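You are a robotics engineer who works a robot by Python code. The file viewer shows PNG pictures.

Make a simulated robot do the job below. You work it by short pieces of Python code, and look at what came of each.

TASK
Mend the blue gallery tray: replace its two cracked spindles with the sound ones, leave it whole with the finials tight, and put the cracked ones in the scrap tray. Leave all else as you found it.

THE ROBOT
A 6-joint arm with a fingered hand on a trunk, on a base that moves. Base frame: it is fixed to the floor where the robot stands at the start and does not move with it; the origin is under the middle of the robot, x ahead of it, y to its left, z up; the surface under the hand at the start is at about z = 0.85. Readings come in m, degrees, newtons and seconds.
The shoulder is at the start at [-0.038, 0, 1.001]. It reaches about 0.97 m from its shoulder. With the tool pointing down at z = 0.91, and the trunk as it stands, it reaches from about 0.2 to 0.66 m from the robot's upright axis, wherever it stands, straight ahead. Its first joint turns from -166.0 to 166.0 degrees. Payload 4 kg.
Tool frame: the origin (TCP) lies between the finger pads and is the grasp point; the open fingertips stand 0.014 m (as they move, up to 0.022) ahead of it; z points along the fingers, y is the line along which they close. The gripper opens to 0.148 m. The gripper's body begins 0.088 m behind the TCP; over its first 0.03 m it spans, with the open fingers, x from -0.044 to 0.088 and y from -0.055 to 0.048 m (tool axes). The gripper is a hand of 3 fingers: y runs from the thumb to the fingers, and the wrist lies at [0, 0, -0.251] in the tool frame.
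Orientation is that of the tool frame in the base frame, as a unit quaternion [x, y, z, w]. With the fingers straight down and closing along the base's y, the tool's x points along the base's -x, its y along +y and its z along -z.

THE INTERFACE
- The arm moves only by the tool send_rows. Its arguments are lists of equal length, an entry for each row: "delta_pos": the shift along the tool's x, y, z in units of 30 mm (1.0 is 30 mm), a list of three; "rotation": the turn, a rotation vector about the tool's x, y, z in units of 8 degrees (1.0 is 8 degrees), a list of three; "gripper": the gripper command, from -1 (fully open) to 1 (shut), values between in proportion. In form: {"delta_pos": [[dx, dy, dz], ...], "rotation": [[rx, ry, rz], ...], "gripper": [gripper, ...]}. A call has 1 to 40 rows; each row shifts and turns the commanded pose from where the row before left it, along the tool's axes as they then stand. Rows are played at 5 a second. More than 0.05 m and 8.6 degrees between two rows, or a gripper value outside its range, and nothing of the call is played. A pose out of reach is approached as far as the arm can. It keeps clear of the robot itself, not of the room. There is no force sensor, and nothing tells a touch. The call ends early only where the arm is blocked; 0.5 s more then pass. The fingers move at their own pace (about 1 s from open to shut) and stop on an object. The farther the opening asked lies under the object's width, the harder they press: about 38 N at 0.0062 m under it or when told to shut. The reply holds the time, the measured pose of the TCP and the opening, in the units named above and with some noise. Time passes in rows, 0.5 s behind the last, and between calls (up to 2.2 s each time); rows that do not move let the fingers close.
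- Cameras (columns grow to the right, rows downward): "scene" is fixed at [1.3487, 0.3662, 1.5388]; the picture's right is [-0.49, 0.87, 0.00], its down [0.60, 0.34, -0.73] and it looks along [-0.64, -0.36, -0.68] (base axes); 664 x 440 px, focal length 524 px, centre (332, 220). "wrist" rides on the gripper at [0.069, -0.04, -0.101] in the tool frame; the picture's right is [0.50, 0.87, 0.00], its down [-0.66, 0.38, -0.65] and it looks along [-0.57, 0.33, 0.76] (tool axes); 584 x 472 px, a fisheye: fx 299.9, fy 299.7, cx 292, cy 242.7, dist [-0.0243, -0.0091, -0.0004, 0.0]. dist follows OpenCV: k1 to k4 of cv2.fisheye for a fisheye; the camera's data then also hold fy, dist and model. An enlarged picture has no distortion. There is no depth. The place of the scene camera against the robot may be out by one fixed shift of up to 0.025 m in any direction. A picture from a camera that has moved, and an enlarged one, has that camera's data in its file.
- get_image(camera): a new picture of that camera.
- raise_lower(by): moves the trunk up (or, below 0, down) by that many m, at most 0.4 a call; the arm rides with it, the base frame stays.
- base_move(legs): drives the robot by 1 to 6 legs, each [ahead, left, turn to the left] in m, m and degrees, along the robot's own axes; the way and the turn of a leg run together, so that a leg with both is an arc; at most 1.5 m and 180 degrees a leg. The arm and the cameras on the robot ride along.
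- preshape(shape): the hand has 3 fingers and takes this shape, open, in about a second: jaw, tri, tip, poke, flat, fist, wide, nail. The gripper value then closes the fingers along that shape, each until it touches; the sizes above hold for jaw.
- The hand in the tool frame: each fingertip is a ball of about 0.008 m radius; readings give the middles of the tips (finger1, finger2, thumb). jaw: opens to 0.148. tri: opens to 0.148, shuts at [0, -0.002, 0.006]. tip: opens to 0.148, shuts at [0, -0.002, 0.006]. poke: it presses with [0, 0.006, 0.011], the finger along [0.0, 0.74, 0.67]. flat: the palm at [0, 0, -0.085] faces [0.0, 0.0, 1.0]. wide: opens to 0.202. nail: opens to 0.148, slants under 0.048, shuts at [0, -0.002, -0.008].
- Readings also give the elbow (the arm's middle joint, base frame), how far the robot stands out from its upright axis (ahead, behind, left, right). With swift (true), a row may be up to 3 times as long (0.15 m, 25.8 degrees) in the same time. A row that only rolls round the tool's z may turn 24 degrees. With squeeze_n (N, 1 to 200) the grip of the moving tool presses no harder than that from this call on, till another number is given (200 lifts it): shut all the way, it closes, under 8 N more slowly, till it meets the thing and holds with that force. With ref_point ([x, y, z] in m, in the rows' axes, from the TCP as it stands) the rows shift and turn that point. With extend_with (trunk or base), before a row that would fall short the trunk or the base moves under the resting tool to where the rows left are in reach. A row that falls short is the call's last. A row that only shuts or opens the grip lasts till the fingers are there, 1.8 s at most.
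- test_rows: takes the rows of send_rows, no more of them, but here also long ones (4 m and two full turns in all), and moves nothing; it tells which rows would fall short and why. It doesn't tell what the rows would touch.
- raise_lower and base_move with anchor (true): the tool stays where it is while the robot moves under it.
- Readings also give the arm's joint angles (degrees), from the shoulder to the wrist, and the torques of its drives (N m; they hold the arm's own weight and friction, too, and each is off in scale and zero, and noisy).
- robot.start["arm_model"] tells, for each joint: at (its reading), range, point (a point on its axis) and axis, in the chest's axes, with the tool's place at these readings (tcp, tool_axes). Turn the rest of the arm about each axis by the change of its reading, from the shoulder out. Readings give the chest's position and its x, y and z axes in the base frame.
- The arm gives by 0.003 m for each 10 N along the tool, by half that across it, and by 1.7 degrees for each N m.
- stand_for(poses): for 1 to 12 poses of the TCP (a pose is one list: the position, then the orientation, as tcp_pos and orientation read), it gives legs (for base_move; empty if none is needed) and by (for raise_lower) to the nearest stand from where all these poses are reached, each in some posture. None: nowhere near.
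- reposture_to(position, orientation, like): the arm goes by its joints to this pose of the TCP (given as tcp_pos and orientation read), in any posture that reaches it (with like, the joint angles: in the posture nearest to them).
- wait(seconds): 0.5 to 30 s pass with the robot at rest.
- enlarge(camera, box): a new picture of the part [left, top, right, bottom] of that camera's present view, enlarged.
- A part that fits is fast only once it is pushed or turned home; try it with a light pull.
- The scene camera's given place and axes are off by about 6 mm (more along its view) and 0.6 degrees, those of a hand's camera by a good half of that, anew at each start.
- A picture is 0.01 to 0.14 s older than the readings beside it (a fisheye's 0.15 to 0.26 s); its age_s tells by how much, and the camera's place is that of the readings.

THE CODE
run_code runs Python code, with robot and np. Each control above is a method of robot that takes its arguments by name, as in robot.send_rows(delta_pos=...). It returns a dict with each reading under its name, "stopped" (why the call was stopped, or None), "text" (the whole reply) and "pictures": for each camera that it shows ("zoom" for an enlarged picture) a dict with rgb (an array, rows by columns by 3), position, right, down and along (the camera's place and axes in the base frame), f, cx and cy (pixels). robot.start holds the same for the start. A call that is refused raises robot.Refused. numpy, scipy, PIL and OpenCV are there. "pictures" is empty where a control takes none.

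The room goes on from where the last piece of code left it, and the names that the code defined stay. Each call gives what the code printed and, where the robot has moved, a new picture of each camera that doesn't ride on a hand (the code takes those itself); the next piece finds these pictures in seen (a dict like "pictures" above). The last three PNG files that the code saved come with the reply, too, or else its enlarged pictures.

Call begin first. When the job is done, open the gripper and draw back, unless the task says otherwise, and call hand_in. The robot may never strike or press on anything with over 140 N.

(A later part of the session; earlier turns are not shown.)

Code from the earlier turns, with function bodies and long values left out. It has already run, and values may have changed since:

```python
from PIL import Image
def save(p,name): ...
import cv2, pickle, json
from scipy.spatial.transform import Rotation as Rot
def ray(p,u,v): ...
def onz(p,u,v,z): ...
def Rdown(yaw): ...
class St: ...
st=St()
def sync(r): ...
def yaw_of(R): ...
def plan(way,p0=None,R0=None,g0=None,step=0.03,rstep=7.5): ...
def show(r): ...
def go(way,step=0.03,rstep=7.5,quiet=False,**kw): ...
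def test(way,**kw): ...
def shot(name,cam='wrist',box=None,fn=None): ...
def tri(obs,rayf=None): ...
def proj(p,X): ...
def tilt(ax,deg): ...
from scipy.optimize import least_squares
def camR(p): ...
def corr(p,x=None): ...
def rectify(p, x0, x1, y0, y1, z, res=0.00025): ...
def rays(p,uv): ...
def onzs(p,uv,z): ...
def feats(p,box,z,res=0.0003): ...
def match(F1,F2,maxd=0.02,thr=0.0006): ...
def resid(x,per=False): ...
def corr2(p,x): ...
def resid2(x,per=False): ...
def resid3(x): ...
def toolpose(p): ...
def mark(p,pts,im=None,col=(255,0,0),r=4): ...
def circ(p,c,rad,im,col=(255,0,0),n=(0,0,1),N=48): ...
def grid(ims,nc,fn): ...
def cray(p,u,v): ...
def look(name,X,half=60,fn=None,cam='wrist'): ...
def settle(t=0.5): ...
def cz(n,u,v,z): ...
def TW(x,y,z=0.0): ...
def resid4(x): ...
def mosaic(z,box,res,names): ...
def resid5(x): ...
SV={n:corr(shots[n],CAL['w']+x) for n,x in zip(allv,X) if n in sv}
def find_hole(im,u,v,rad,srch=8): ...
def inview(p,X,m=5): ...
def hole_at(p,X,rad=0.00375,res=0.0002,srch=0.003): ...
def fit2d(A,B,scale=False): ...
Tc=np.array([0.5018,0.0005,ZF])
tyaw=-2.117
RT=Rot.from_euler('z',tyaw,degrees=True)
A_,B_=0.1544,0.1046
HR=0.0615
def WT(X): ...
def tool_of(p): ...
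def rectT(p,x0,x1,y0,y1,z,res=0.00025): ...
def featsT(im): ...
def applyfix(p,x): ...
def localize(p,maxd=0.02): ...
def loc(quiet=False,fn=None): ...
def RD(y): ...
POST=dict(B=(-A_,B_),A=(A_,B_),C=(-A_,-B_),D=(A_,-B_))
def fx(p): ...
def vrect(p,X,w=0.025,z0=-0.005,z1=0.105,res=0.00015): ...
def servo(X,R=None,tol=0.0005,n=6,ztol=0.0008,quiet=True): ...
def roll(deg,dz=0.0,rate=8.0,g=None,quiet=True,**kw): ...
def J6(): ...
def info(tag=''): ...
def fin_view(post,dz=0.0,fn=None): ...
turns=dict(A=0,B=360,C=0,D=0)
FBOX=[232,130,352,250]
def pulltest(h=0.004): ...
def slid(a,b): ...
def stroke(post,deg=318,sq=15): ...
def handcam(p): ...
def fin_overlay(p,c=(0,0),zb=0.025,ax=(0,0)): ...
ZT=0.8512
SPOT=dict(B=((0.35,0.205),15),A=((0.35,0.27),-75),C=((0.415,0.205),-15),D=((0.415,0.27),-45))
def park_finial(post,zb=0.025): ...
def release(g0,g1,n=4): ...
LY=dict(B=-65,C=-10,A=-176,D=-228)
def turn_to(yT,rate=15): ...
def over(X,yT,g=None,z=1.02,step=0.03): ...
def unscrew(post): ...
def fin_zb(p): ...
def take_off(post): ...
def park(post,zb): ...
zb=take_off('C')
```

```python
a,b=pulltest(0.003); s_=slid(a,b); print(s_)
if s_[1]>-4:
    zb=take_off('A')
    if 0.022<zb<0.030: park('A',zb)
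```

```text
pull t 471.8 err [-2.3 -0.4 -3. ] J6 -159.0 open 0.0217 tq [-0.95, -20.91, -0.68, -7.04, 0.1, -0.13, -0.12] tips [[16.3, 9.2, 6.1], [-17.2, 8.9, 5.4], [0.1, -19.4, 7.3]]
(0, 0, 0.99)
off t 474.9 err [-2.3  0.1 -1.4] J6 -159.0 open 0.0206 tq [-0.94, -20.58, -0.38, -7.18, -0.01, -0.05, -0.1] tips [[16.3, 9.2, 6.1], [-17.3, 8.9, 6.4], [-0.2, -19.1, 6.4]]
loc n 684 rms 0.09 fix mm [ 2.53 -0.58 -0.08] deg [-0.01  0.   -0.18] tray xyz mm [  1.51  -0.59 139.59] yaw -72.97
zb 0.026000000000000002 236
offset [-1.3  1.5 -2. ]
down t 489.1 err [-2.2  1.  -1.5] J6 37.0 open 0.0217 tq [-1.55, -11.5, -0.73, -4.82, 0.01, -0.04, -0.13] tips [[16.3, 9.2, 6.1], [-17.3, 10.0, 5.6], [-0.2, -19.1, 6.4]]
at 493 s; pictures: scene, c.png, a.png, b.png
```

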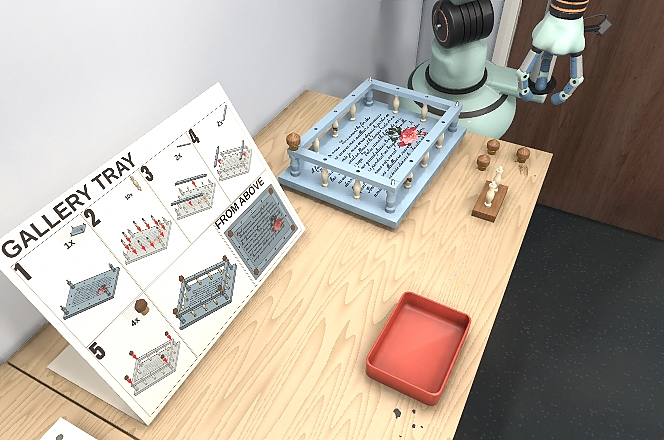

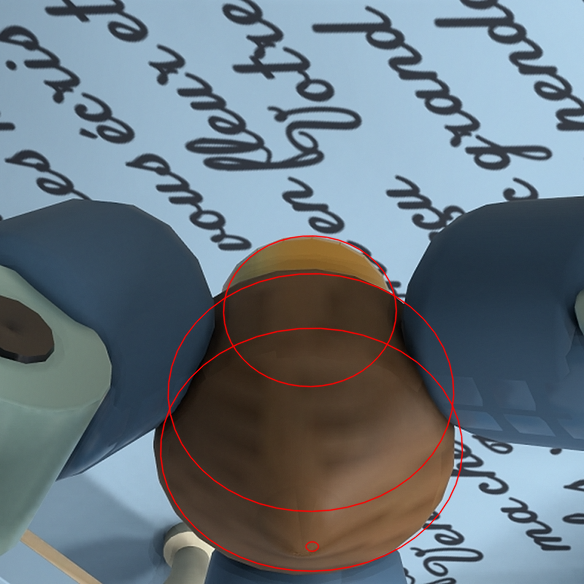

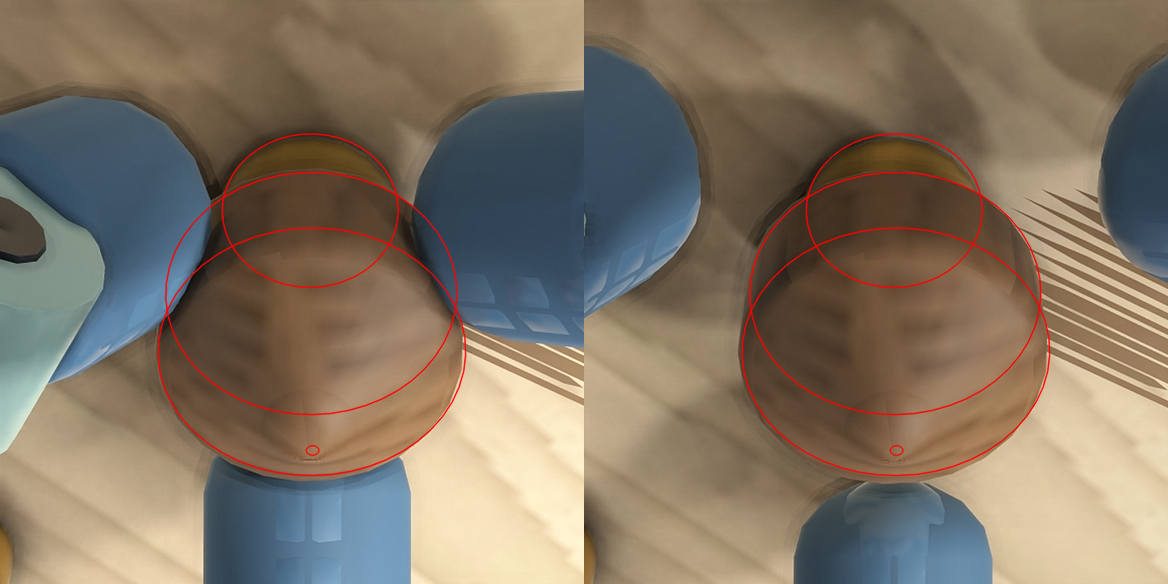

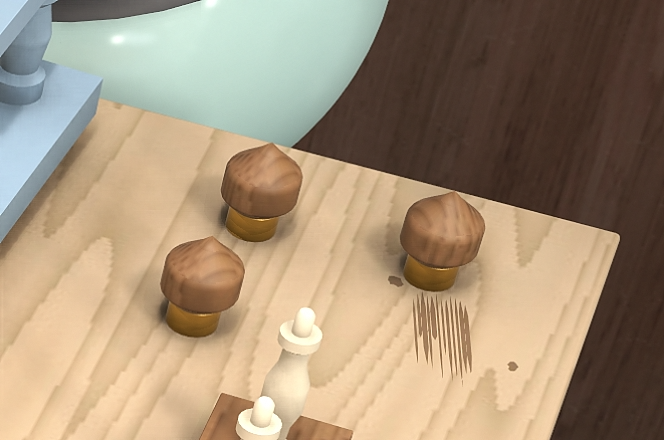

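```python
over(np.array([0.62,0.03,0]),-85,-1,z=1.13); settle(); shot('k1',fn='a.png')
over(np.array([0.62,-0.12,0]),-10,-1,z=1.13); settle(); shot('k2',fn='b.png')
```

```text
at 503 s; pictures: scene, a.png, b.png
```

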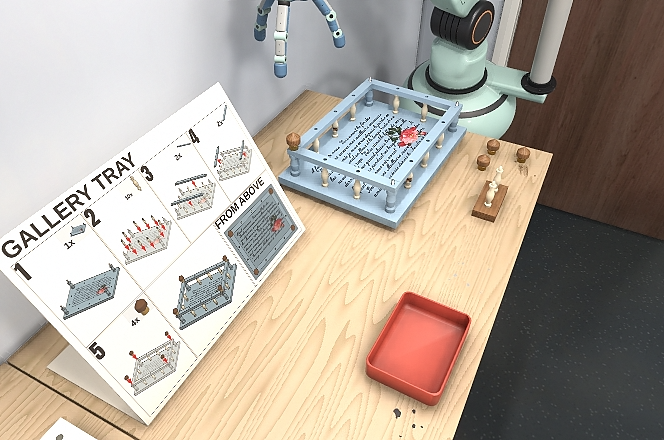

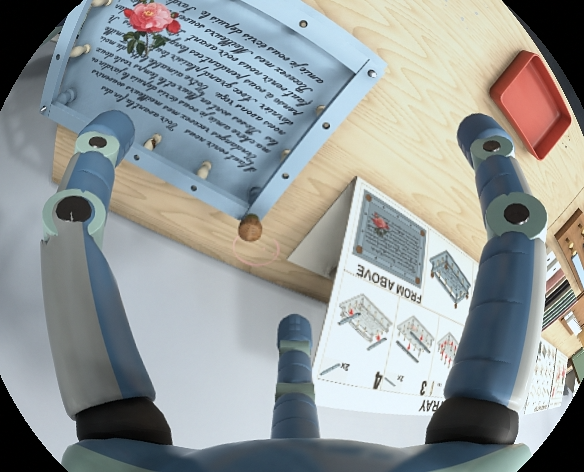

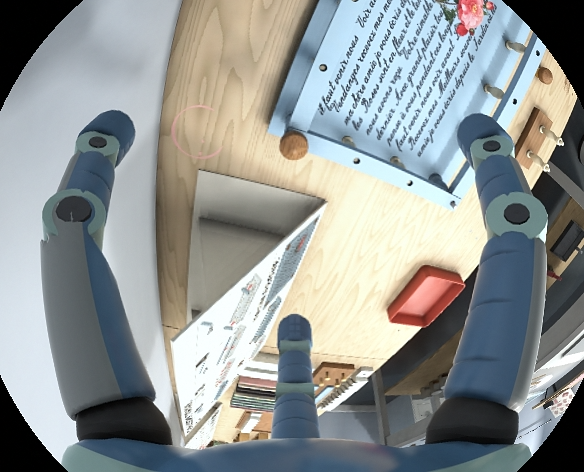

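```python
print('card foot',tri([('k1',357,177),('k2',327,200)],cray))
print('card back',tri([('k1',287,260),('k2',198,170)],cray))
print('card top',tri([('k1',311,404),('k2',171,342)],cray))
for u,v in [(528,50),(571,118),(540,158),(491,92)]: print('scrap',cz('k1',u,v,0.885))
print(cz('k2',160,150,ZT),cz('k2',190,20,ZT))
```

```text
card foot (array([ 0.7578, -0.0234,  0.8541]), array([1.354, 1.354]))
card back (array([ 0.7642, -0.2135,  0.8526]), array([0.2716, 0.2716]))
card top (array([ 0.7743, -0.1735,  1.1112]), array([2.8838, 2.8838]))
scrap [0.8115 0.2963 0.885 ]
scrap [0.9621 0.3092 0.885 ]
scrap [0.9636 0.2071 0.885 ]
scrap [0.8084 0.1979 0.885 ]
[ 0.7467 -0.2749  0.8512] [ 0.5601 -0.2676  0.8512]
at 503 s; pictures: none, as the robot has not moved
```

```python
LY['D']=-190
def unscrew(post,jmax=159):
    X=TW(*POST[post],0.0872)
    over(X,LY[post],0.35); settle(); loc()
    go([(X+[0,0,0.014]+(st.p-st.tp),None,None,0.01),(X+(st.p-st.tp),None,None,0.004)],quiet=True)
    servo(X,RD(LY[post])); z0=st.p[2]-(st.tp[2]-X[2])
    fin_view(post,0,'c.png'); deg=jmax+159
    for k in range(7):
        go([(None,None,0.45)],quiet=True)
        go([([st.p[0],st.p[1],z0+0.001*turns[post]/360],None,None,0.004)],quiet=True)
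        roll(-(jmax-J6()),rate=20)
        go([(None,None,1)],squeeze_n=30 if k==0 else 15,quiet=True); settle(0.5)
        if k==0: roll(16,rate=3); info('break'); roll(deg-16)
        else: roll(deg)
        turns[post]+=deg
        if turns[post]>950:
            a,b=pulltest(0.005); s_=slid(a,b); print(turns[post],s_); grid([a,b],2,'a.png')
            if s_[1]>-4: return True
over(np.array([0.60,-0.08,0]),-190,0.35,z=1.05)
unscrew('D',jmax=88)
shot('s',cam='scene',box=[255,110,335,163],fn='b.png')
```

```text
loc n 363 rms 0.11 fix mm [ 2.16 -2.44 -0.13] deg [-0.01 -0.04 -0.19] tray xyz mm [ 154.2  -105.51  137.8 ] yaw 169.74
servo 2 left mm [ 0.34 -0.01 -0.25] deg [-0.05 -0.08 -0.22] fix [ 3.3 -1.4  0.8] -0.28
break t 520.1 err [-1.3  2.2 -5.3] J6 72.6 open 0.0208 tq [0.95, -23.74, -0.42, -9.86, -0.06, -0.38, -0.23] tips [[15.8, 9.8, 6.0], [-15.8, 6.5, 5.6], [-0.2, -17.9, 5.1]]
pull t 569.7 err [-0.9 -0.4 -3.2] J6 -159.2 open 0.0244 tq [0.4, -21.68, -0.57, -7.54, 0.13, -0.26, -0.16] tips [[17.0, 10.1, 5.2], [-17.6, 9.9, 6.2], [-0.2, -19.1, 5.6]]
988 (2, -23, 0.99)
pull t 586.1 err [-1.7  1.1 -3.2] J6 -159.3 open 0.0255 tq [0.25, -20.62, -0.48, -7.01, 0.07, -0.17, -0.12] tips [[16.1, 10.3, 6.5], [-17.9, 10.1, 6.0], [0.1, -19.9, 4.7]]
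1235 (0, 0, 0.99)
at 586 s; pictures: scene, c.png, a.png, b.png
```

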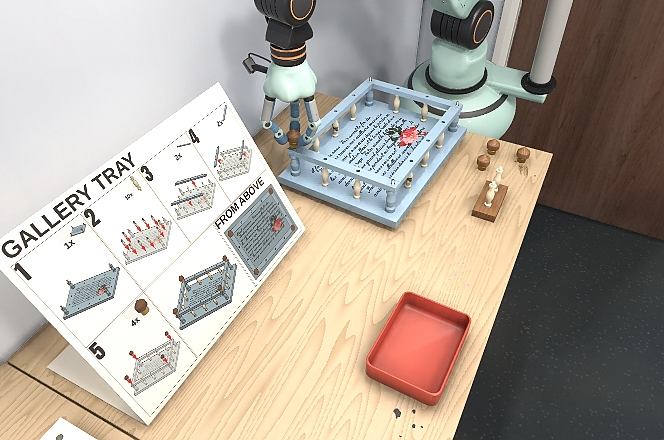

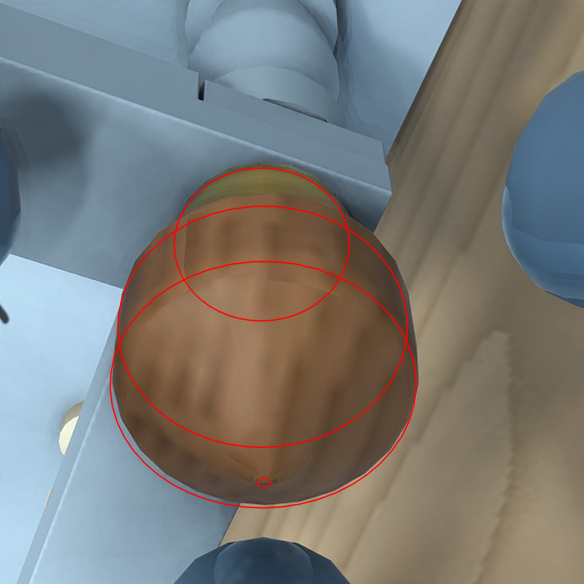

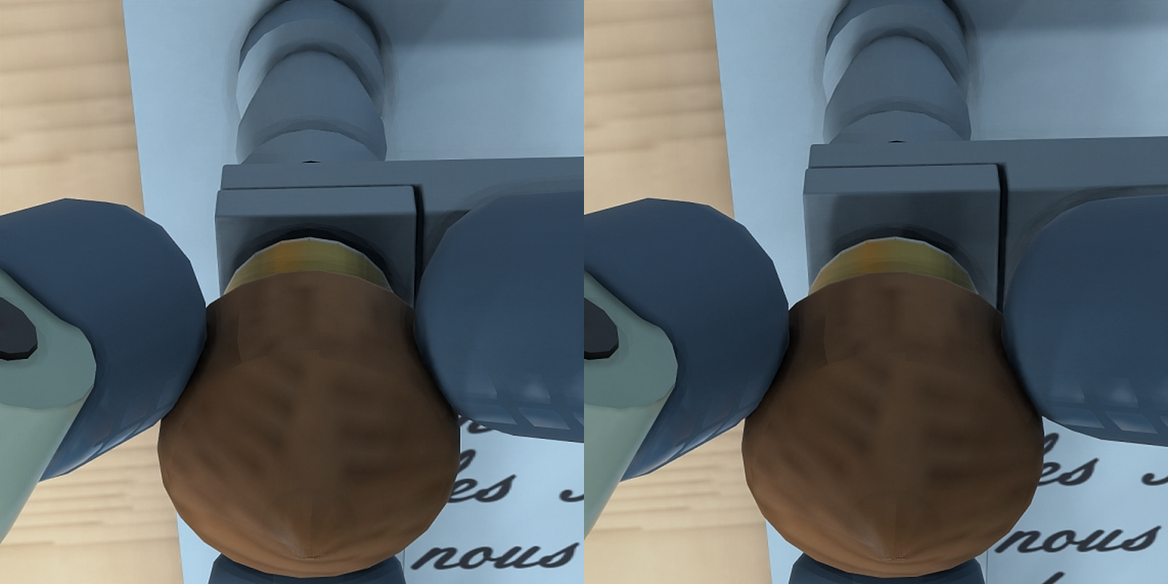

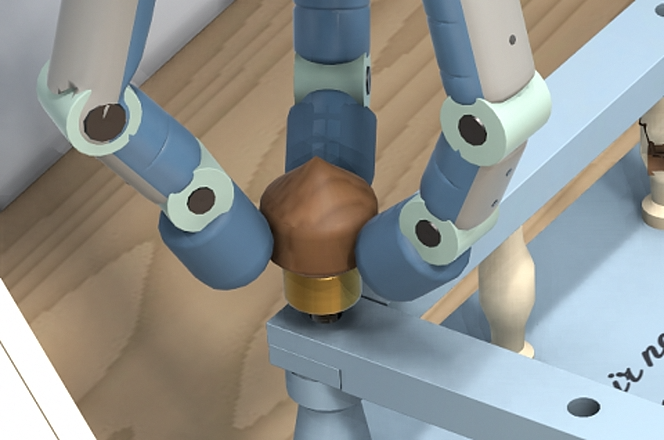

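```python
zb=take_off('D')
print('true-cmd z',(st.tp[2]-st.p[2])*1000); st.p[2]=st.tp[2]+0.0015
if 0.022<zb<0.030: park('D',zb)
```

```text
off t 589.4 err [-2.7 -0.1 -2.6] J6 -159.3 open 0.0248 tq [0.66, -20.34, -0.4, -6.8, 0.02, -0.1, -0.12] tips [[16.0, 9.2, 6.3], [-16.6, 9.2, 6.4], [-0.3, -19.5, 5.0]]
loc n 612 rms 0.09 fix mm [ 4.26 -1.87 -0.93] deg [ 0.01 -0.   -0.04] tray xyz mm [  1.88  -1.84 138.25] yaw -42.44
zb 0.0254 239
true-cmd z -2.7477833728823953
offset [-4.6 -0.8 -2.7]
down t 602.4 err [-4.1 -1.8 -1.9] J6 -1.2 open 0.0255 tq [-1.77, -13.87, -0.46, -5.6, 0.07, -0.02, -0.09] tips [[17.6, 9.6, 6.3], [-16.8, 9.8, 5.2], [-0.3, -19.5, 5.0]]
at 606 s; pictures: scene, c.png, a.png, b.png
```

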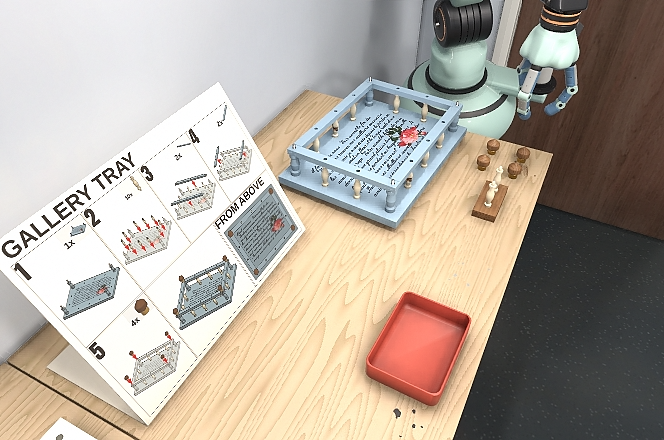

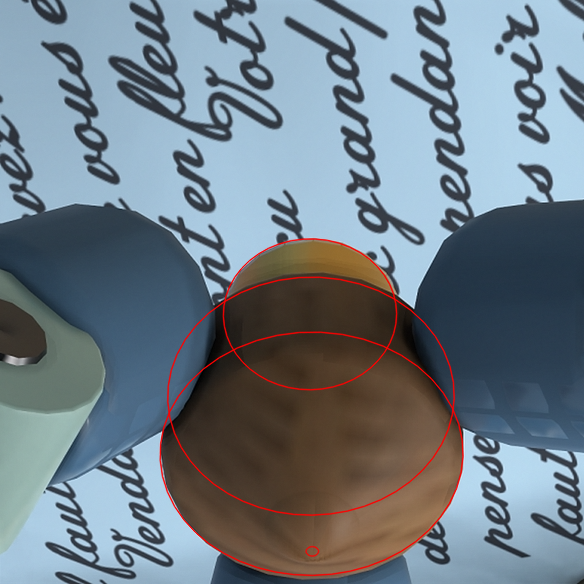

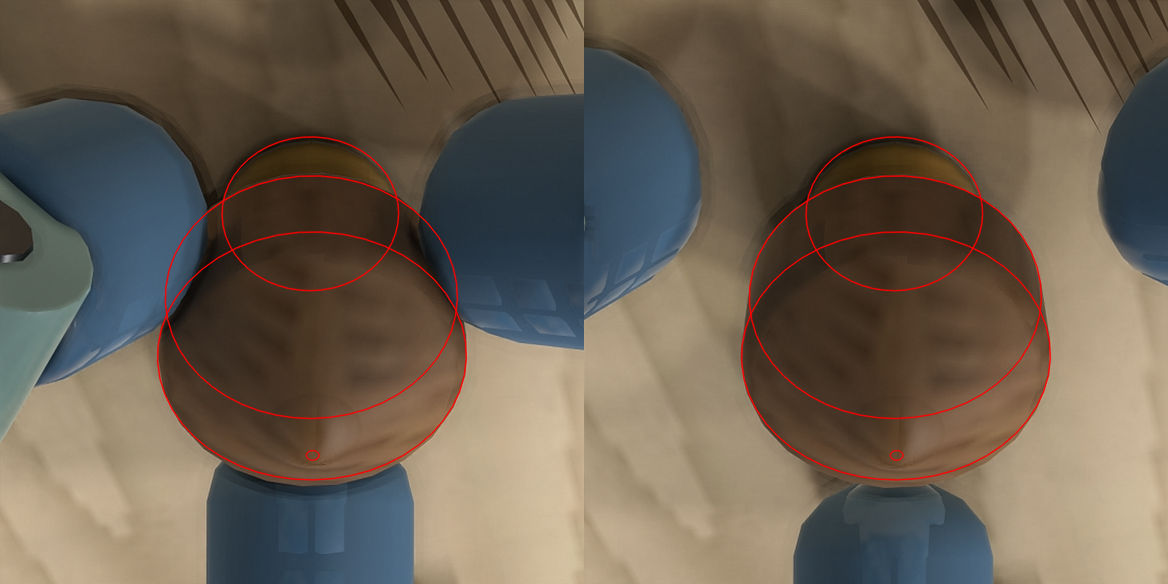

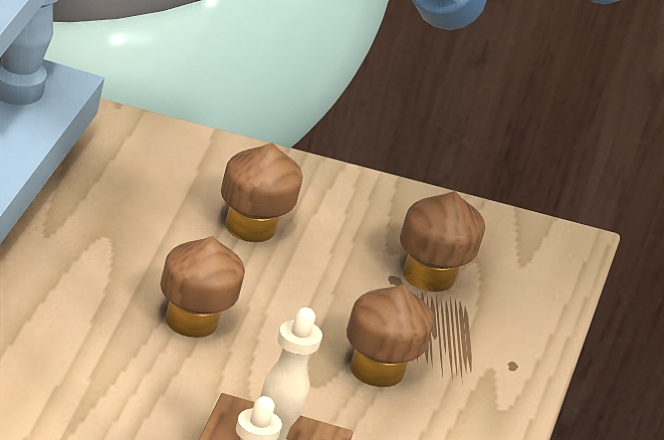

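```python
def retray(views=((0,0,-30),(0.02,0,-90),(-0.02,0,-150),(0,0.02,-90))):
    "re-find the tray in the readings' frame, and re-base the commanded pose"
    global Tc,tyaw,RT
    F=[];E=[];ER=[]
    for x,y,yw in views:
        over(TW(x,y),yw,z=1.02); settle(); loc(quiet=True); 
        c=st.fix[:3]+np.cross(st.fix[3:],Tc-st.tp); F.append(np.r_[c,st.fix[5]]); E.append(st.tp-st.p); ER.append((st.tR*st.R.inv()).as_rotvec())
    F=np.mean(F,0); E=np.mean(E,0); ER=np.mean(ER,0)
    Tc=Tc-np.r_[F[:2],0]; tyaw-=np.degrees(F[3]); RT=Rot.from_euler('z',tyaw,degrees=True)
    st.p=st.p+E-np.r_[F[:2],0]; st.R=Rot.from_rotvec(ER-np.r_[0,0,F[3]])*st.R
    print('tray',Tc,round(tyaw,2),'shift',(F*1000).round(1),'cmd fix',(E*1000).round(1),np.degrees(ER).round(2))
retray()
def goto_true(X,R,hover=0.014):
    "from a hover with a fresh loc, go down to X"
    settle(); loc(); off=st.p-st.tp; Rr=(R*st.tR.inv())*st.R
    go([(X+[0,0,hover]+off,Rr,None,0.012),(X+off,None,None,0.004)],quiet=True)
X=TW(-A_+0.0062,0,HR)
over(X,-90,0.25); goto_true(X,RD(-90)); servo(X,RD(-90),tol=0.0006)
go([(None,None,g) for g in (0.45,0.52,0.58,0.62)],squeeze_n=15,quiet=True); settle(0.8); info(); loc()
a=shot('r0',box=[132,10,452,330])
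go([(st.p+[0,0,0.004],None,None,0.001)],quiet=True); settle(); info(); loc()
b=shot('r1',box=[132,10,452,330]); grid([a['rgb'],b['rgb']],2,'a.png')
shot('s',cam='scene',box=[350,60,480,146],fn='b.png')
```

```text
tray [0.4978 0.001  0.8791] -2.02 shift [ 4.  -0.5 -0.4 -1.7] cmd fix [ 1.3 -1.9 -1.4] [ 0.02 -0.    0.3 ]
loc n 677 rms 0.09 fix mm [-0.3  -0.35 -0.02] deg [-0.02 -0.01  0.03] tray xyz mm [-148.24    0.44  140.9 ] yaw -89.71
servo 3 left mm [ 0.32 -0.17  0.51] deg [0.05 0.08 0.22] fix [ 0.6 -0.8  1.8] 0.05
 t 629.9 err [-0.   1.2 -0.9] J6 1.1 open 0.0281 tq [-0.35, -5.61, -0.83, -5.66, 0.03, 0.14, -0.07] tips [[14.9, 10.2, 5.2], [-15.5, 10.5, 5.0], [-0.2, -21.9, 5.6]]
loc n 437 rms 0.09 fix mm [ 0.42 -1.02  1.91] deg [-0.   -0.07  0.05] tray xyz mm [-148.51    0.08   61.1 ] yaw -90.22
 t 631.7 err [-1.  -0.6 -0.9] J6 1.0 open 0.028 tq [-0.24, -6.16, -0.67, -5.83, 0.07, 0.06, -0.13] tips [[17.1, 11.4, 6.7], [-17.7, 10.7, 6.6], [-0.2, -21.8, 5.4]]
loc n 430 rms 0.09 fix mm [-0.08 -0.68  1.63] deg [ 0.06  0.   -0.01] tray xyz mm [-148.76   -0.29   65.18] yaw -90.23
at 632 s; pictures: scene, a.png, b.png
```

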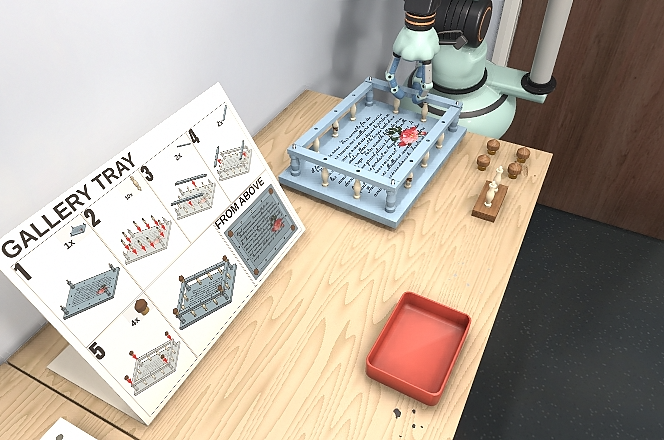

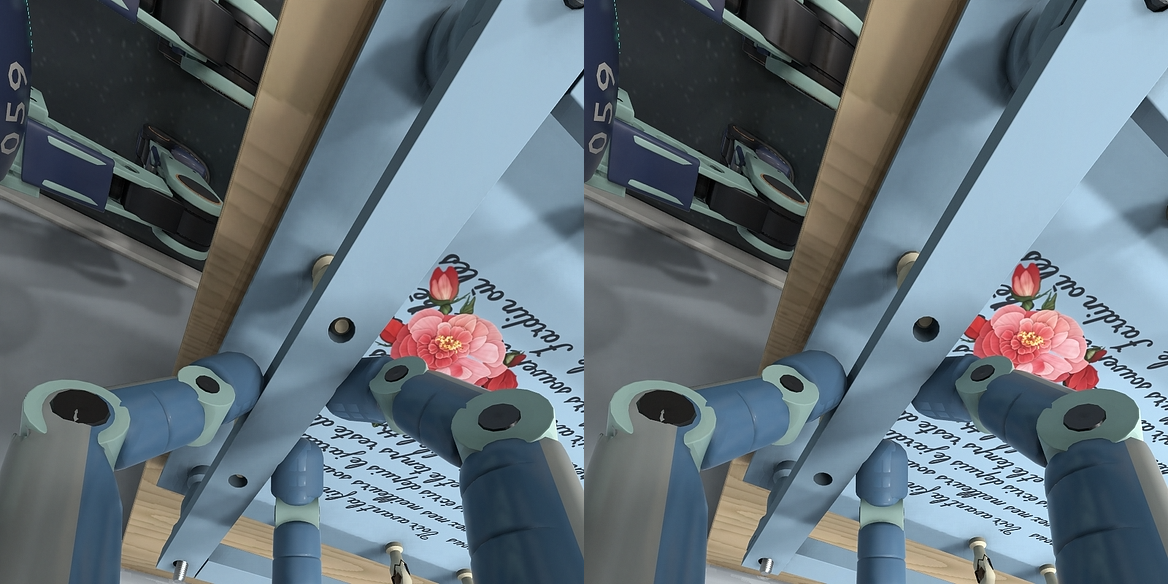

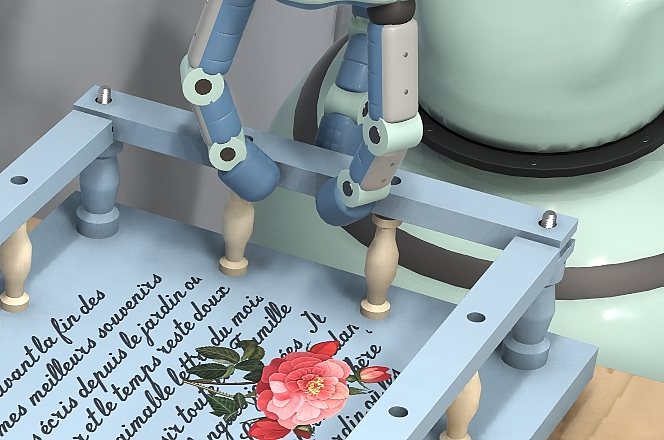

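```python
go([(st.p+[0,0,0.016],None,None,0.002),(st.p+[0,0,0.045],None,None,0.008)],quiet=True); settle(); info(); loc()
def rail_holes(xs,y0=-0.0062,z0=0.0,fn=None,half=45):
    "observe the held rail's holes; returns list of (x_nominal, hand camera, uv)"
    obs=[];tiles=[]
    p0=handcam(shot('_f'))
    for x in xs:
        X=np.array([x,y0,z0]); u,v=proj(p0,X)[0]
        if not(20<u<564 and 8<v<440): continue
        u=min(max(u,half),584-half); v=min(max(v,half),472-half)
        q=handcam(shot('_h',box=[u-half,v-half,u+half,v+half]))
        Xh,sc_,rr_=hole_at(q,X,srch=0.004 if abs(x)<0.09 else 0.006)
        im=q['rgb'].copy()
        if Xh is not None:
            circ(q,Xh,rr_,im); print('  hole',x,(Xh*1000).round(2),'score %.2f r %.2f'%(sc_,rr_*1000))
            if sc_>0.45 and abs(rr_-0.00372)<0.0005: obs.append((x,q,proj(q,Xh)[0]))
        tiles.append(cv2.resize(im,(292,292),interpolation=cv2.INTER_AREA))
    if fn: grid(tiles,len(tiles),fn)
    return obs
def rail_fit(obs):
    def pts(a,xs): return a[:3]+np.outer(xs,[np.cos(a[3])*np.cos(a[4]),np.sin(a[3]),np.sin(a[4])])
    def f(a): 
        e=[(onzs(q,uv,pts(a,[x])[0,2])[0]-pts(a,[x])[0])[:2]*1000/0.1 for x,q,uv in obs]
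        return np.r_[np.concatenate(e),a[2]*1000/3,np.degrees(a[4])/2]
    s=least_squares(f,[0,-0.0062,0,0,0],x_scale=0.001); a=s.x
    print('rail in hand: centre mm',(a[:3]*1000).round(2),'yaw %.2f pitch %.2f'%(np.degrees(a[3]),np.degrees(a[4])),'res',(f(a)[:-2]*0.1).round(2))
    return a
XS_S=[B_,B_/3,-B_/3,-B_]; XS_L=[A_/2,0,-A_/2,-A_]
obs=rail_holes(XS_S,fn='a.png'); ra=rail_fit(obs)
shot('s',cam='scene',box=[350,50,480,136],fn='b.png')
```

```text
t 635.1 err [-0.4 -0.9 -0.1] J6 1.1 open 0.0274 tq [0.01, -5.37, -0.37, -6.33, 0.12, -0.04, -0.16] tips [[18.4, 11.0, 5.9], [-19.9, 11.1, 5.4], [-0.3, -23.7, 6.4]]
loc n 369 rms 0.10 fix mm [-0.12 -0.02  0.63] deg [0.03 0.   0.07] tray xyz mm [-148.4     0.1   110.14] yaw -90.21
  hole 0.034866666666666664 [35.09 -6.96  0.  ] score 0.59 r 3.76
  hole -0.034866666666666664 [-33.55  -6.28   0.  ] score 0.86 r 3.63
  hole -0.1046 [-101.66   -5.57    0.  ] score 0.86 r 3.58
rail in hand: centre mm [-0.04 -6.24  1.16] yaw -0.68 pitch -0.31 res [-0.    0.01  0.   -0.01 -0.    0.01]
at 635 s; pictures: scene, a.png, b.png
```

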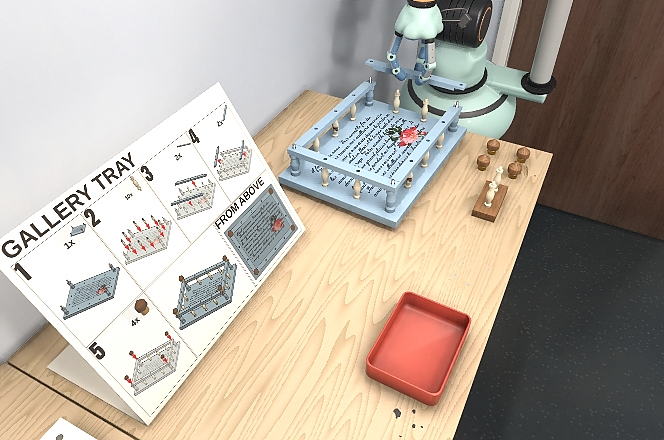

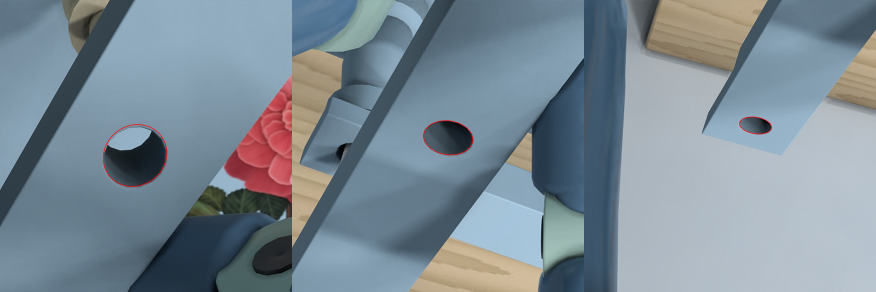

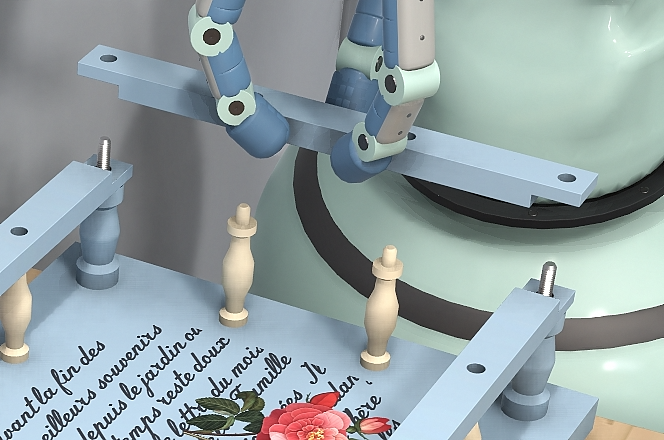

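```python
def lay_in_tray(yT,yaw,y0=-0.0062):
    go([(TW(0,0,0.115),None,None,0.012)],quiet=True); turn_to(yaw,rate=6)
    X=TW(0,yT,0)-RD(yaw).apply([0,y0,0])+[0,0,0.0148]
    go([(X+[0,0,0.09],RD(yaw),None,0.01)],quiet=True); settle(); loc(); off=st.p-st.tp
    go([(X+off+[0,0,0.008],None,None,0.008)],quiet=True); settle(); loc(); off=st.p-st.tp
    go([(X+off,None,None,0.0015)],quiet=True); settle(); loc(); info()
    a=shot('r0',box=[132,10,452,330]); return a
a=lay_in_tray(0.03,0); save(a,'a.png')
shot('s',cam='scene',box=[320,95,450,181],fn='b.png')
```

```text
loc n 389 rms 0.10 fix mm [-1.1  -0.81 -0.1 ] deg [-0.   -0.    0.03] tray xyz mm [ -1.39  37.03 103.79] yaw -0.26
loc n 123 rms 0.09 fix mm [-1.13 -2.72  0.43] deg [-0.    0.   -0.05] tray xyz mm [ 0.15 35.52 23.33] yaw -0.26
loc n 125 rms 0.08 fix mm [ 0.09 -0.63  1.54] deg [0.   0.   0.06] tray xyz mm [-0.19 36.31 15.23] yaw -0.27
 t 648.3 err [-1.8  1.7 -0.5] J6 -83.1 open 0.0276 tq [-0.68, -13.3, -0.19, -5.22, 0.24, 0.0, -0.05] tips [[18.4, 11.0, 5.9], [-19.9, 11.1, 5.4], [-0.3, -23.7, 6.4]]
at 648 s; pictures: scene, a.png, b.png
```

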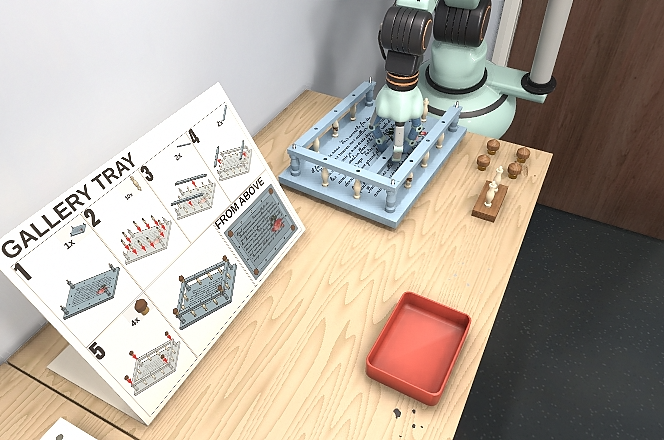

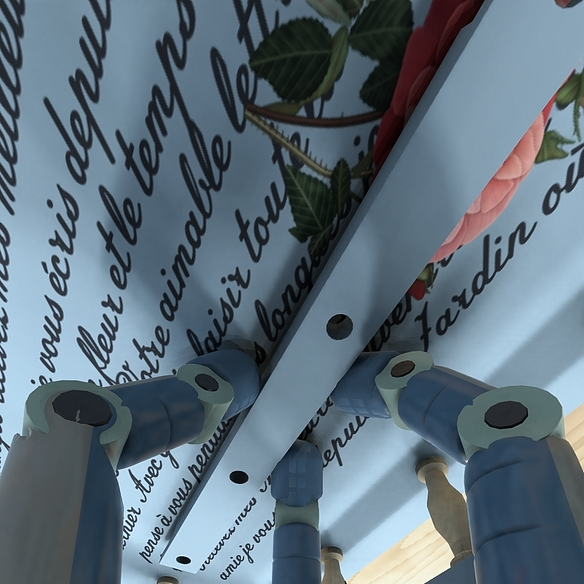

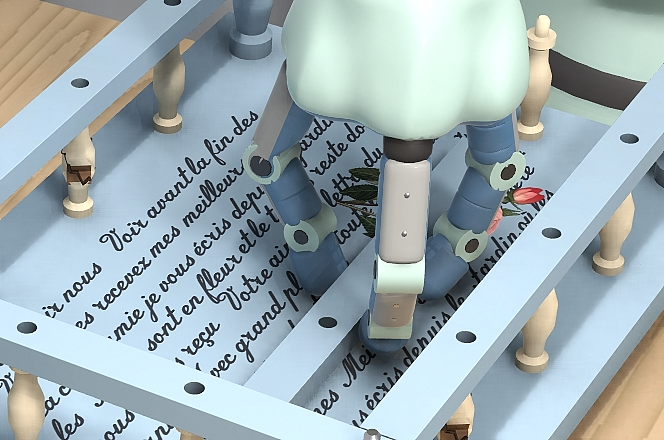

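```python
go([(st.p+[0,0,-0.0015],None,None,0.001)],quiet=True); settle(); loc(); info()
release(0.57,0.42,3); settle(); info()
obs=rail_holes(XS_S,z0=0.002); ra=rail_fit(obs)
go([(st.p+[0,0,0.02],None,None,0.005),([st.p[0],st.p[1],1.0],None,None,0.02)],quiet=True); settle(); loc()
shot('x',fn='a.png')
```

```text
loc n 103 rms 0.07 fix mm [ 0.15 -0.59  1.47] deg [0.   0.   0.07] tray xyz mm [-0.19 36.1  15.  ] yaw -0.28
 t 649.3 err [-1.9  1.5  0.8] J6 -83.0 open 0.0278 tq [-0.64, -12.07, -0.34, -4.12, 0.22, -0.11, -0.1] tips [[18.4, 11.0, 5.9], [-19.9, 11.1, 5.4], [-0.3, -23.7, 6.4]]
 t 651.5 err [-1.9  1.1 -0.9] J6 -83.2 open 0.0385 tq [-0.49, -11.7, -0.53, -4.03, -0.02, 0.02, -0.12] tips [[21.9, 13.0, 5.5], [-22.0, 12.3, 5.3], [0.6, -25.5, 5.3]]
  hole 0.034866666666666664 [33.82 -6.87  2.  ] score 0.91 r 3.82
  hole -0.034866666666666664 [-37.22  -6.61   2.  ] score 0.93 r 3.84
  hole -0.1046 [-108.18   -6.29    2.  ] score 0.93 r 3.80
rail in hand: centre mm [-0.51 -7.31  0.16] yaw -0.25 pitch -0.05 res [-0.    0.01  0.   -0.02 -0.    0.01]
loc n 410 rms 0.09 fix mm [-1.15  0.25  1.13] deg [-0.01 -0.    0.03] tray xyz mm [ -0.46  36.29 119.82] yaw -0.27
at 654 s; pictures: scene, a.png
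```

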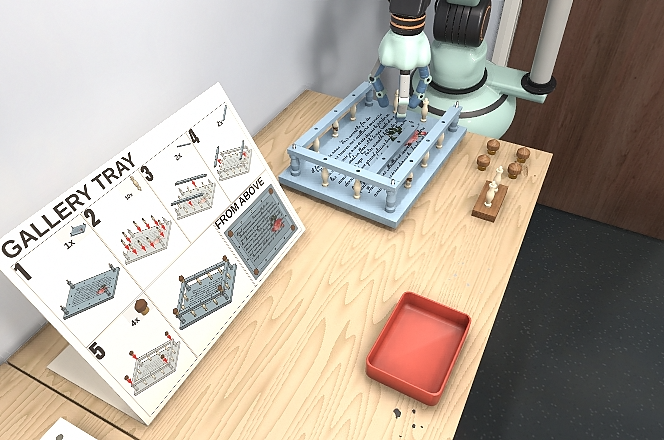

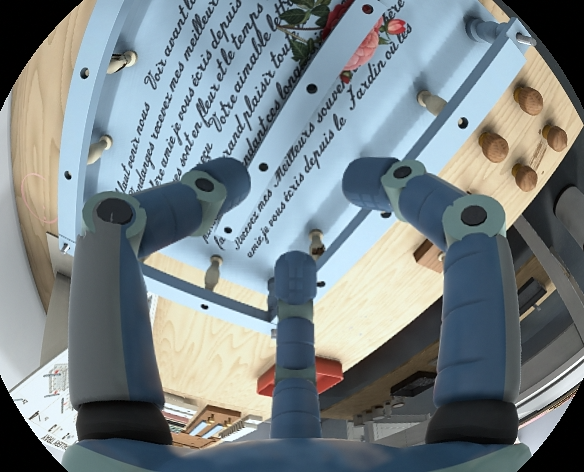

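```python
RTH=0.014
def grip_rail(sq=15):
    go([(None,None,g) for g in (0.45,0.51,0.57,0.635)],squeeze_n=sq,quiet=True); settle(0.8); info('grip')
X=TW(A_+0.0062,0,HR-0.001)
over(X,-90,0.25); goto_true(X,RD(-90)); servo(X,RD(-90),tol=0.0006)
grip_rail(); loc()
go([(st.p+[0,0,0.005],None,None,0.001)],quiet=True); settle(); info(); loc()
b=shot('r1',box=[132,10,452,330],fn='a.png')
shot('s',cam='scene',box=[280,125,410,211],fn='b.png')
```

```text
loc n 769 rms 0.09 fix mm [-0.8  -0.25  0.75] deg [-0.01 -0.01  0.01] tray xyz mm [158.67   0.35 139.72] yaw -89.99
servo 0 left mm [ 0.04 -0.37  0.03] deg [-0.12  0.09 -0.02] fix [-0.8  0.5  0.3] -0.03
grip t 664.6 err [-1.5  1.6 -1.2] J6 0.2 open 0.0274 tq [-0.09, -20.29, -0.54, -5.95, 0.05, -0.12, -0.11] tips [[12.7, 10.6, 3.7], [-13.3, 9.6, 4.6], [0.0, -22.0, 6.1]]
loc n 352 rms 0.08 fix mm [-0.65  0.44  0.32] deg [ 0.01 -0.02 -0.03] tray xyz mm [160.56   0.33  60.83] yaw -89.98
 t 666.6 err [-1.2  0.1 -2.8] J6 0.1 open 0.0265 tq [-0.41, -20.56, -0.71, -6.86, 0.11, -0.1, -0.1] tips [[15.2, 10.8, 4.9], [-16.9, 10.6, 4.9], [-0.1, -23.3, 5.7]]
loc n 396 rms 0.08 fix mm [-1.81 -0.85  0.31] deg [-0.01  0.02  0.13] tray xyz mm [161.09  -0.36  65.06] yaw -89.97
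at 667 s; pictures: scene, a.png, b.png
```

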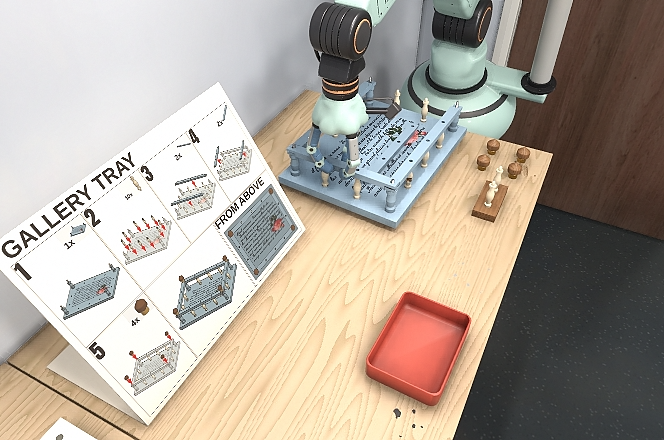

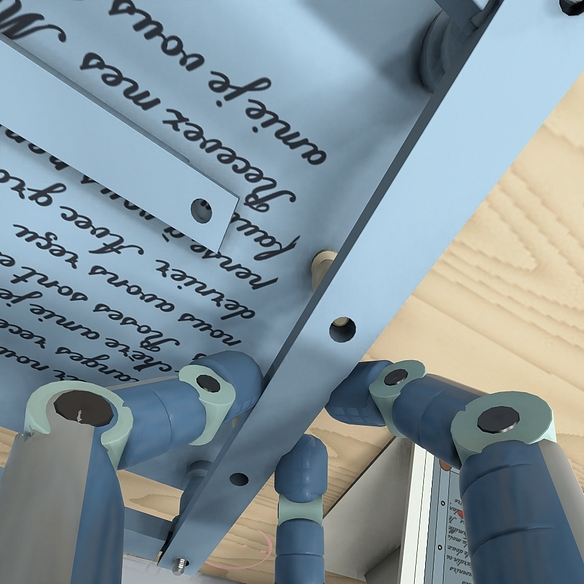

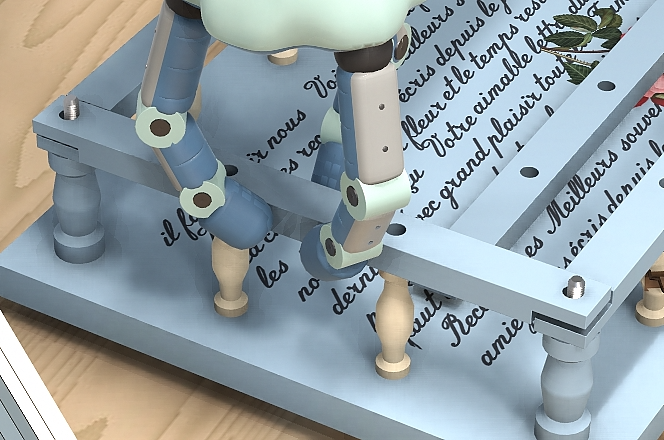

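```python
go([(st.p+[0,0,0.016],None,None,0.002),(st.p+[0,0,0.045],None,None,0.008)],quiet=True); settle(); info(); loc()
obs=rail_holes(XS_S); ra=rail_fit(obs)
shot('s',cam='scene',box=[280,115,410,201],fn='c.png')
def lay_in_tray(yT,yaw,ra):
    go([(TW(0,0,0.115),None,None,0.012)],quiet=True); turn_to(yaw,rate=6)
    X=TW(0,yT,0)-RD(yaw).apply([0,ra[1],0])+[0,0,max(RTH+ra[2],0.0143)-0.0003]
    go([(X+[0,0,0.09],RD(yaw),None,0.01)],quiet=True); settle(); loc(); off=st.p-st.tp
    go([(X+off+[0,0,0.008],None,None,0.008)],quiet=True); settle()
    if loc() is not None: off=st.p-st.tp
    go([(X+off,None,None,0.0015)],quiet=True); settle(); loc(); info()
    return shot('r0',box=[132,10,452,330])
if abs(ra[2])<0.003 and abs(ra[4])<0.03:
    a=lay_in_tray(-0.032,-180,ra); save(a,'a.png')
    shot('s',cam='scene',box=[300,95,430,181],fn='b.png')
```

```text
t 670.0 err [-1.3  0.6 -3.6] J6 0.1 open 0.028 tq [-0.12, -20.04, -0.64, -6.92, 0.09, -0.04, -0.14] tips [[15.8, 11.2, 5.6], [-16.3, 11.2, 5.7], [0.4, -23.1, 5.7]]
loc n 628 rms 0.08 fix mm [-1.2  -0.04  0.83] deg [-0.   -0.04 -0.05] tray xyz mm [160.87  -0.43 109.04] yaw -89.99
  hole 0.034866666666666664 [34.5  -6.03  0.  ] score 0.84 r 3.72
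  hole -0.034866666666666664 [-33.14  -6.06   0.  ] score 0.76 r 3.56
  hole -0.1046 [-98.31  -5.96   0.  ] score 0.81 r 3.45
rail in hand: centre mm [-0.47 -5.61  1.29] yaw -0.52 pitch -1.48 res [-0.    0.02 -0.   -0.04  0.    0.02]
loc n 245 rms 0.10 fix mm [-0.15 -0.13 -0.25] deg [0.01 0.01 0.13] tray xyz mm [ -0.83 -37.15 104.06] yaw 180.04
loc n 32 rms 0.07 fix mm [1.37 0.14 1.34] deg [-0.   -0.    0.06] tray xyz mm [  0.17 -37.99  22.6 ] yaw 180.06
loc n 24 rms 0.10 fix mm [-0.14 -0.82  1.61] deg [-0.  0.  0.] tray xyz mm [ -0.   -36.66  15.24] yaw 180.04
 t 683.5 err [-0.6  0.9 -0.6] J6 84.2 open 0.0259 tq [0.12, -13.76, -0.32, -5.59, 0.02, -0.11, -0.15] tips [[15.8, 11.2, 5.6], [-16.3, 11.2, 5.7], [0.0, -22.2, 6.1]]
at 684 s; pictures: scene, c.png, a.png, b.png
```

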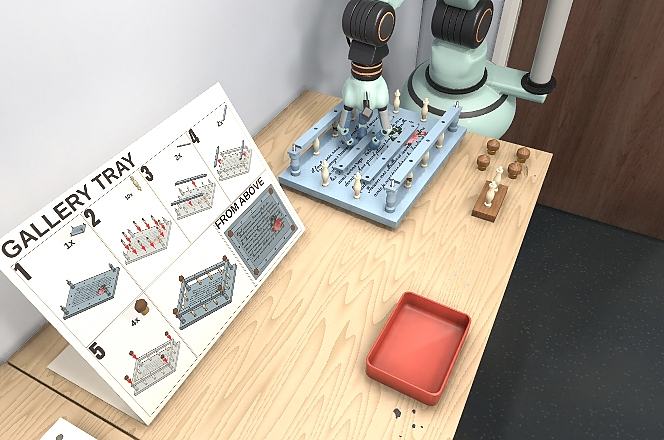

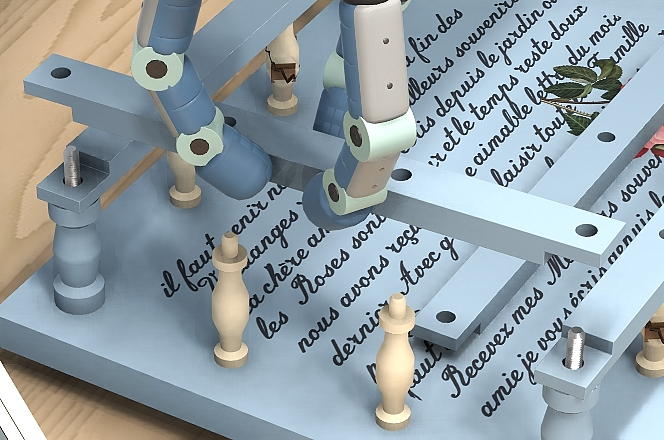

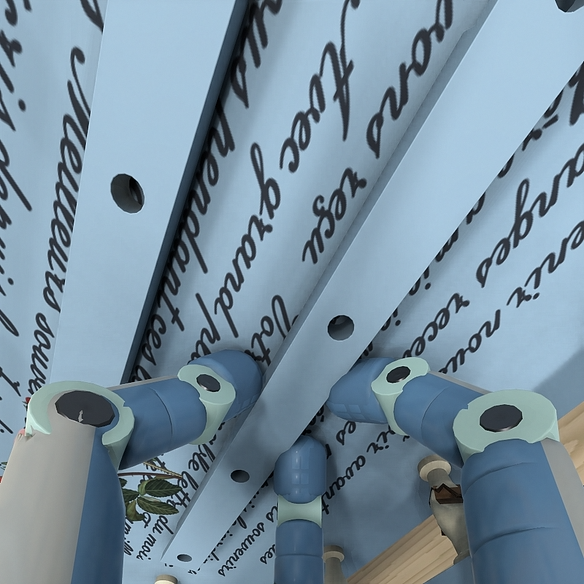

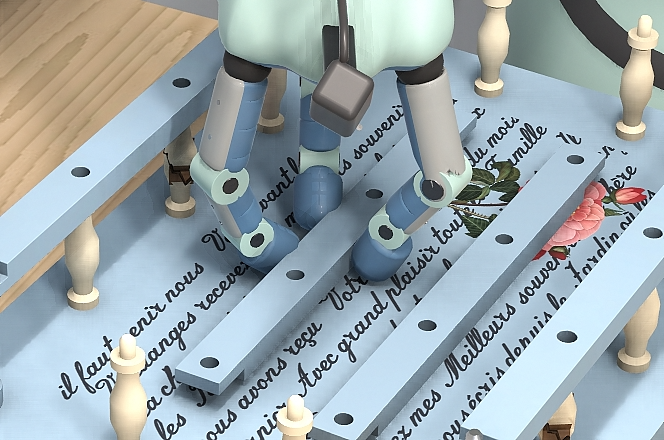

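```python
release(0.57,0.42,3); settle()
go([(st.p+[0,0,0.02],None,None,0.005),([st.p[0],st.p[1],1.02],None,None,0.02)],quiet=True); settle(); loc()
over(np.array([0.60,0.20,0]),-240,-1,z=1.05); settle(); p=shot('h1',box=[112,0,472,360])
Image.fromarray(rectify(corr(p),0.30,0.80,0.08,0.36,ZT,0.0005)).save('a.png')
over(np.array([0.56,0.19,0]),0,-1,z=1.05); settle(); p=shot('h2',box=[112,0,472,360])
Image.fromarray(rectify(corr(p),0.30,0.80,0.08,0.36,ZT,0.0005)).save('b.png')
```

```text
loc n 327 rms 0.09 fix mm [ 0.53 -0.06  0.47] deg [ 0.   -0.01  0.07] tray xyz mm [  0.26 -36.13 138.56] yaw 180.03
Traceback (most recent call last):
  File "code55", line 4, in <module>
    over(np.array([0.60,0.20,0]),-240,-1,z=1.05); settle(); p=shot('h1',box=[112,0,472,360])
    ~~~~^^^^^^^^^^^^^^^^^^^^^^^^^^^^^^^^^^^^^^^^
  File "code41", line 14, in over
    go([([X[0],X[1],z],None,g,step)],quiet=True); turn_to(yT); go([(None,RD(yT),None)],quiet=True)
                                                  ~~~~~~~^^^^
  File "code41", line 8, in turn_to
    c=[x for x in (d,d-360,d+360) if abs(J6()-x)<170]; d=min(c,key=abs)
                                                         ~~~^^^^^^^^^^^
ValueError: min() iterable argument is empty
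at 692 s; pictures: scene, 883_zoom.png
```

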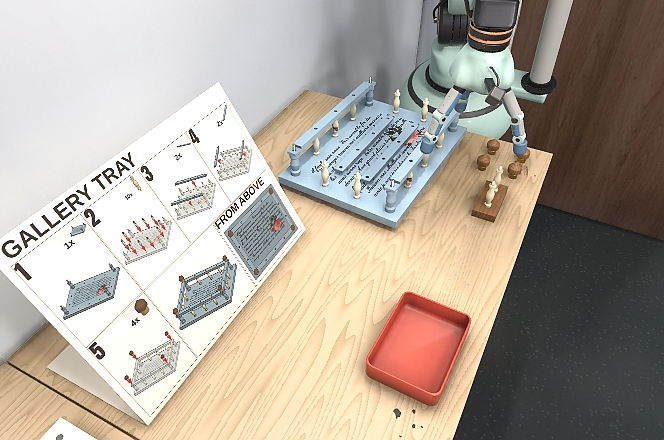

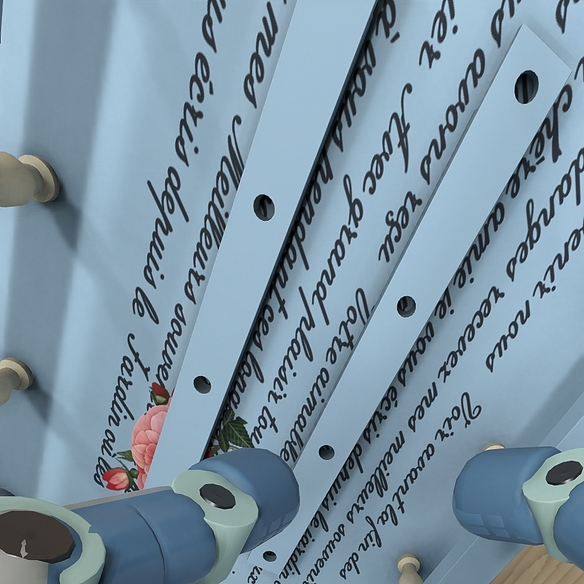

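```python
over(np.array([0.60,0.20,0]),-215,-1,z=1.05); settle(); p=shot('h1',box=[112,0,472,360])
Image.fromarray(rectify(corr(p),0.30,0.80,0.08,0.36,ZT,0.0005)).save('a.png')
over(np.array([0.54,0.21,0]),20,-1,z=1.05); settle(); p=shot('h2',box=[112,0,472,360])
Image.fromarray(rectify(corr(p),0.30,0.80,0.08,0.36,ZT,0.0005)).save('b.png')
p=look('h3',[0.52,0.27,0.89],half=60,fn='c.png')
```

```text
at 700 s; pictures: scene, a.png, b.png, c.png
```

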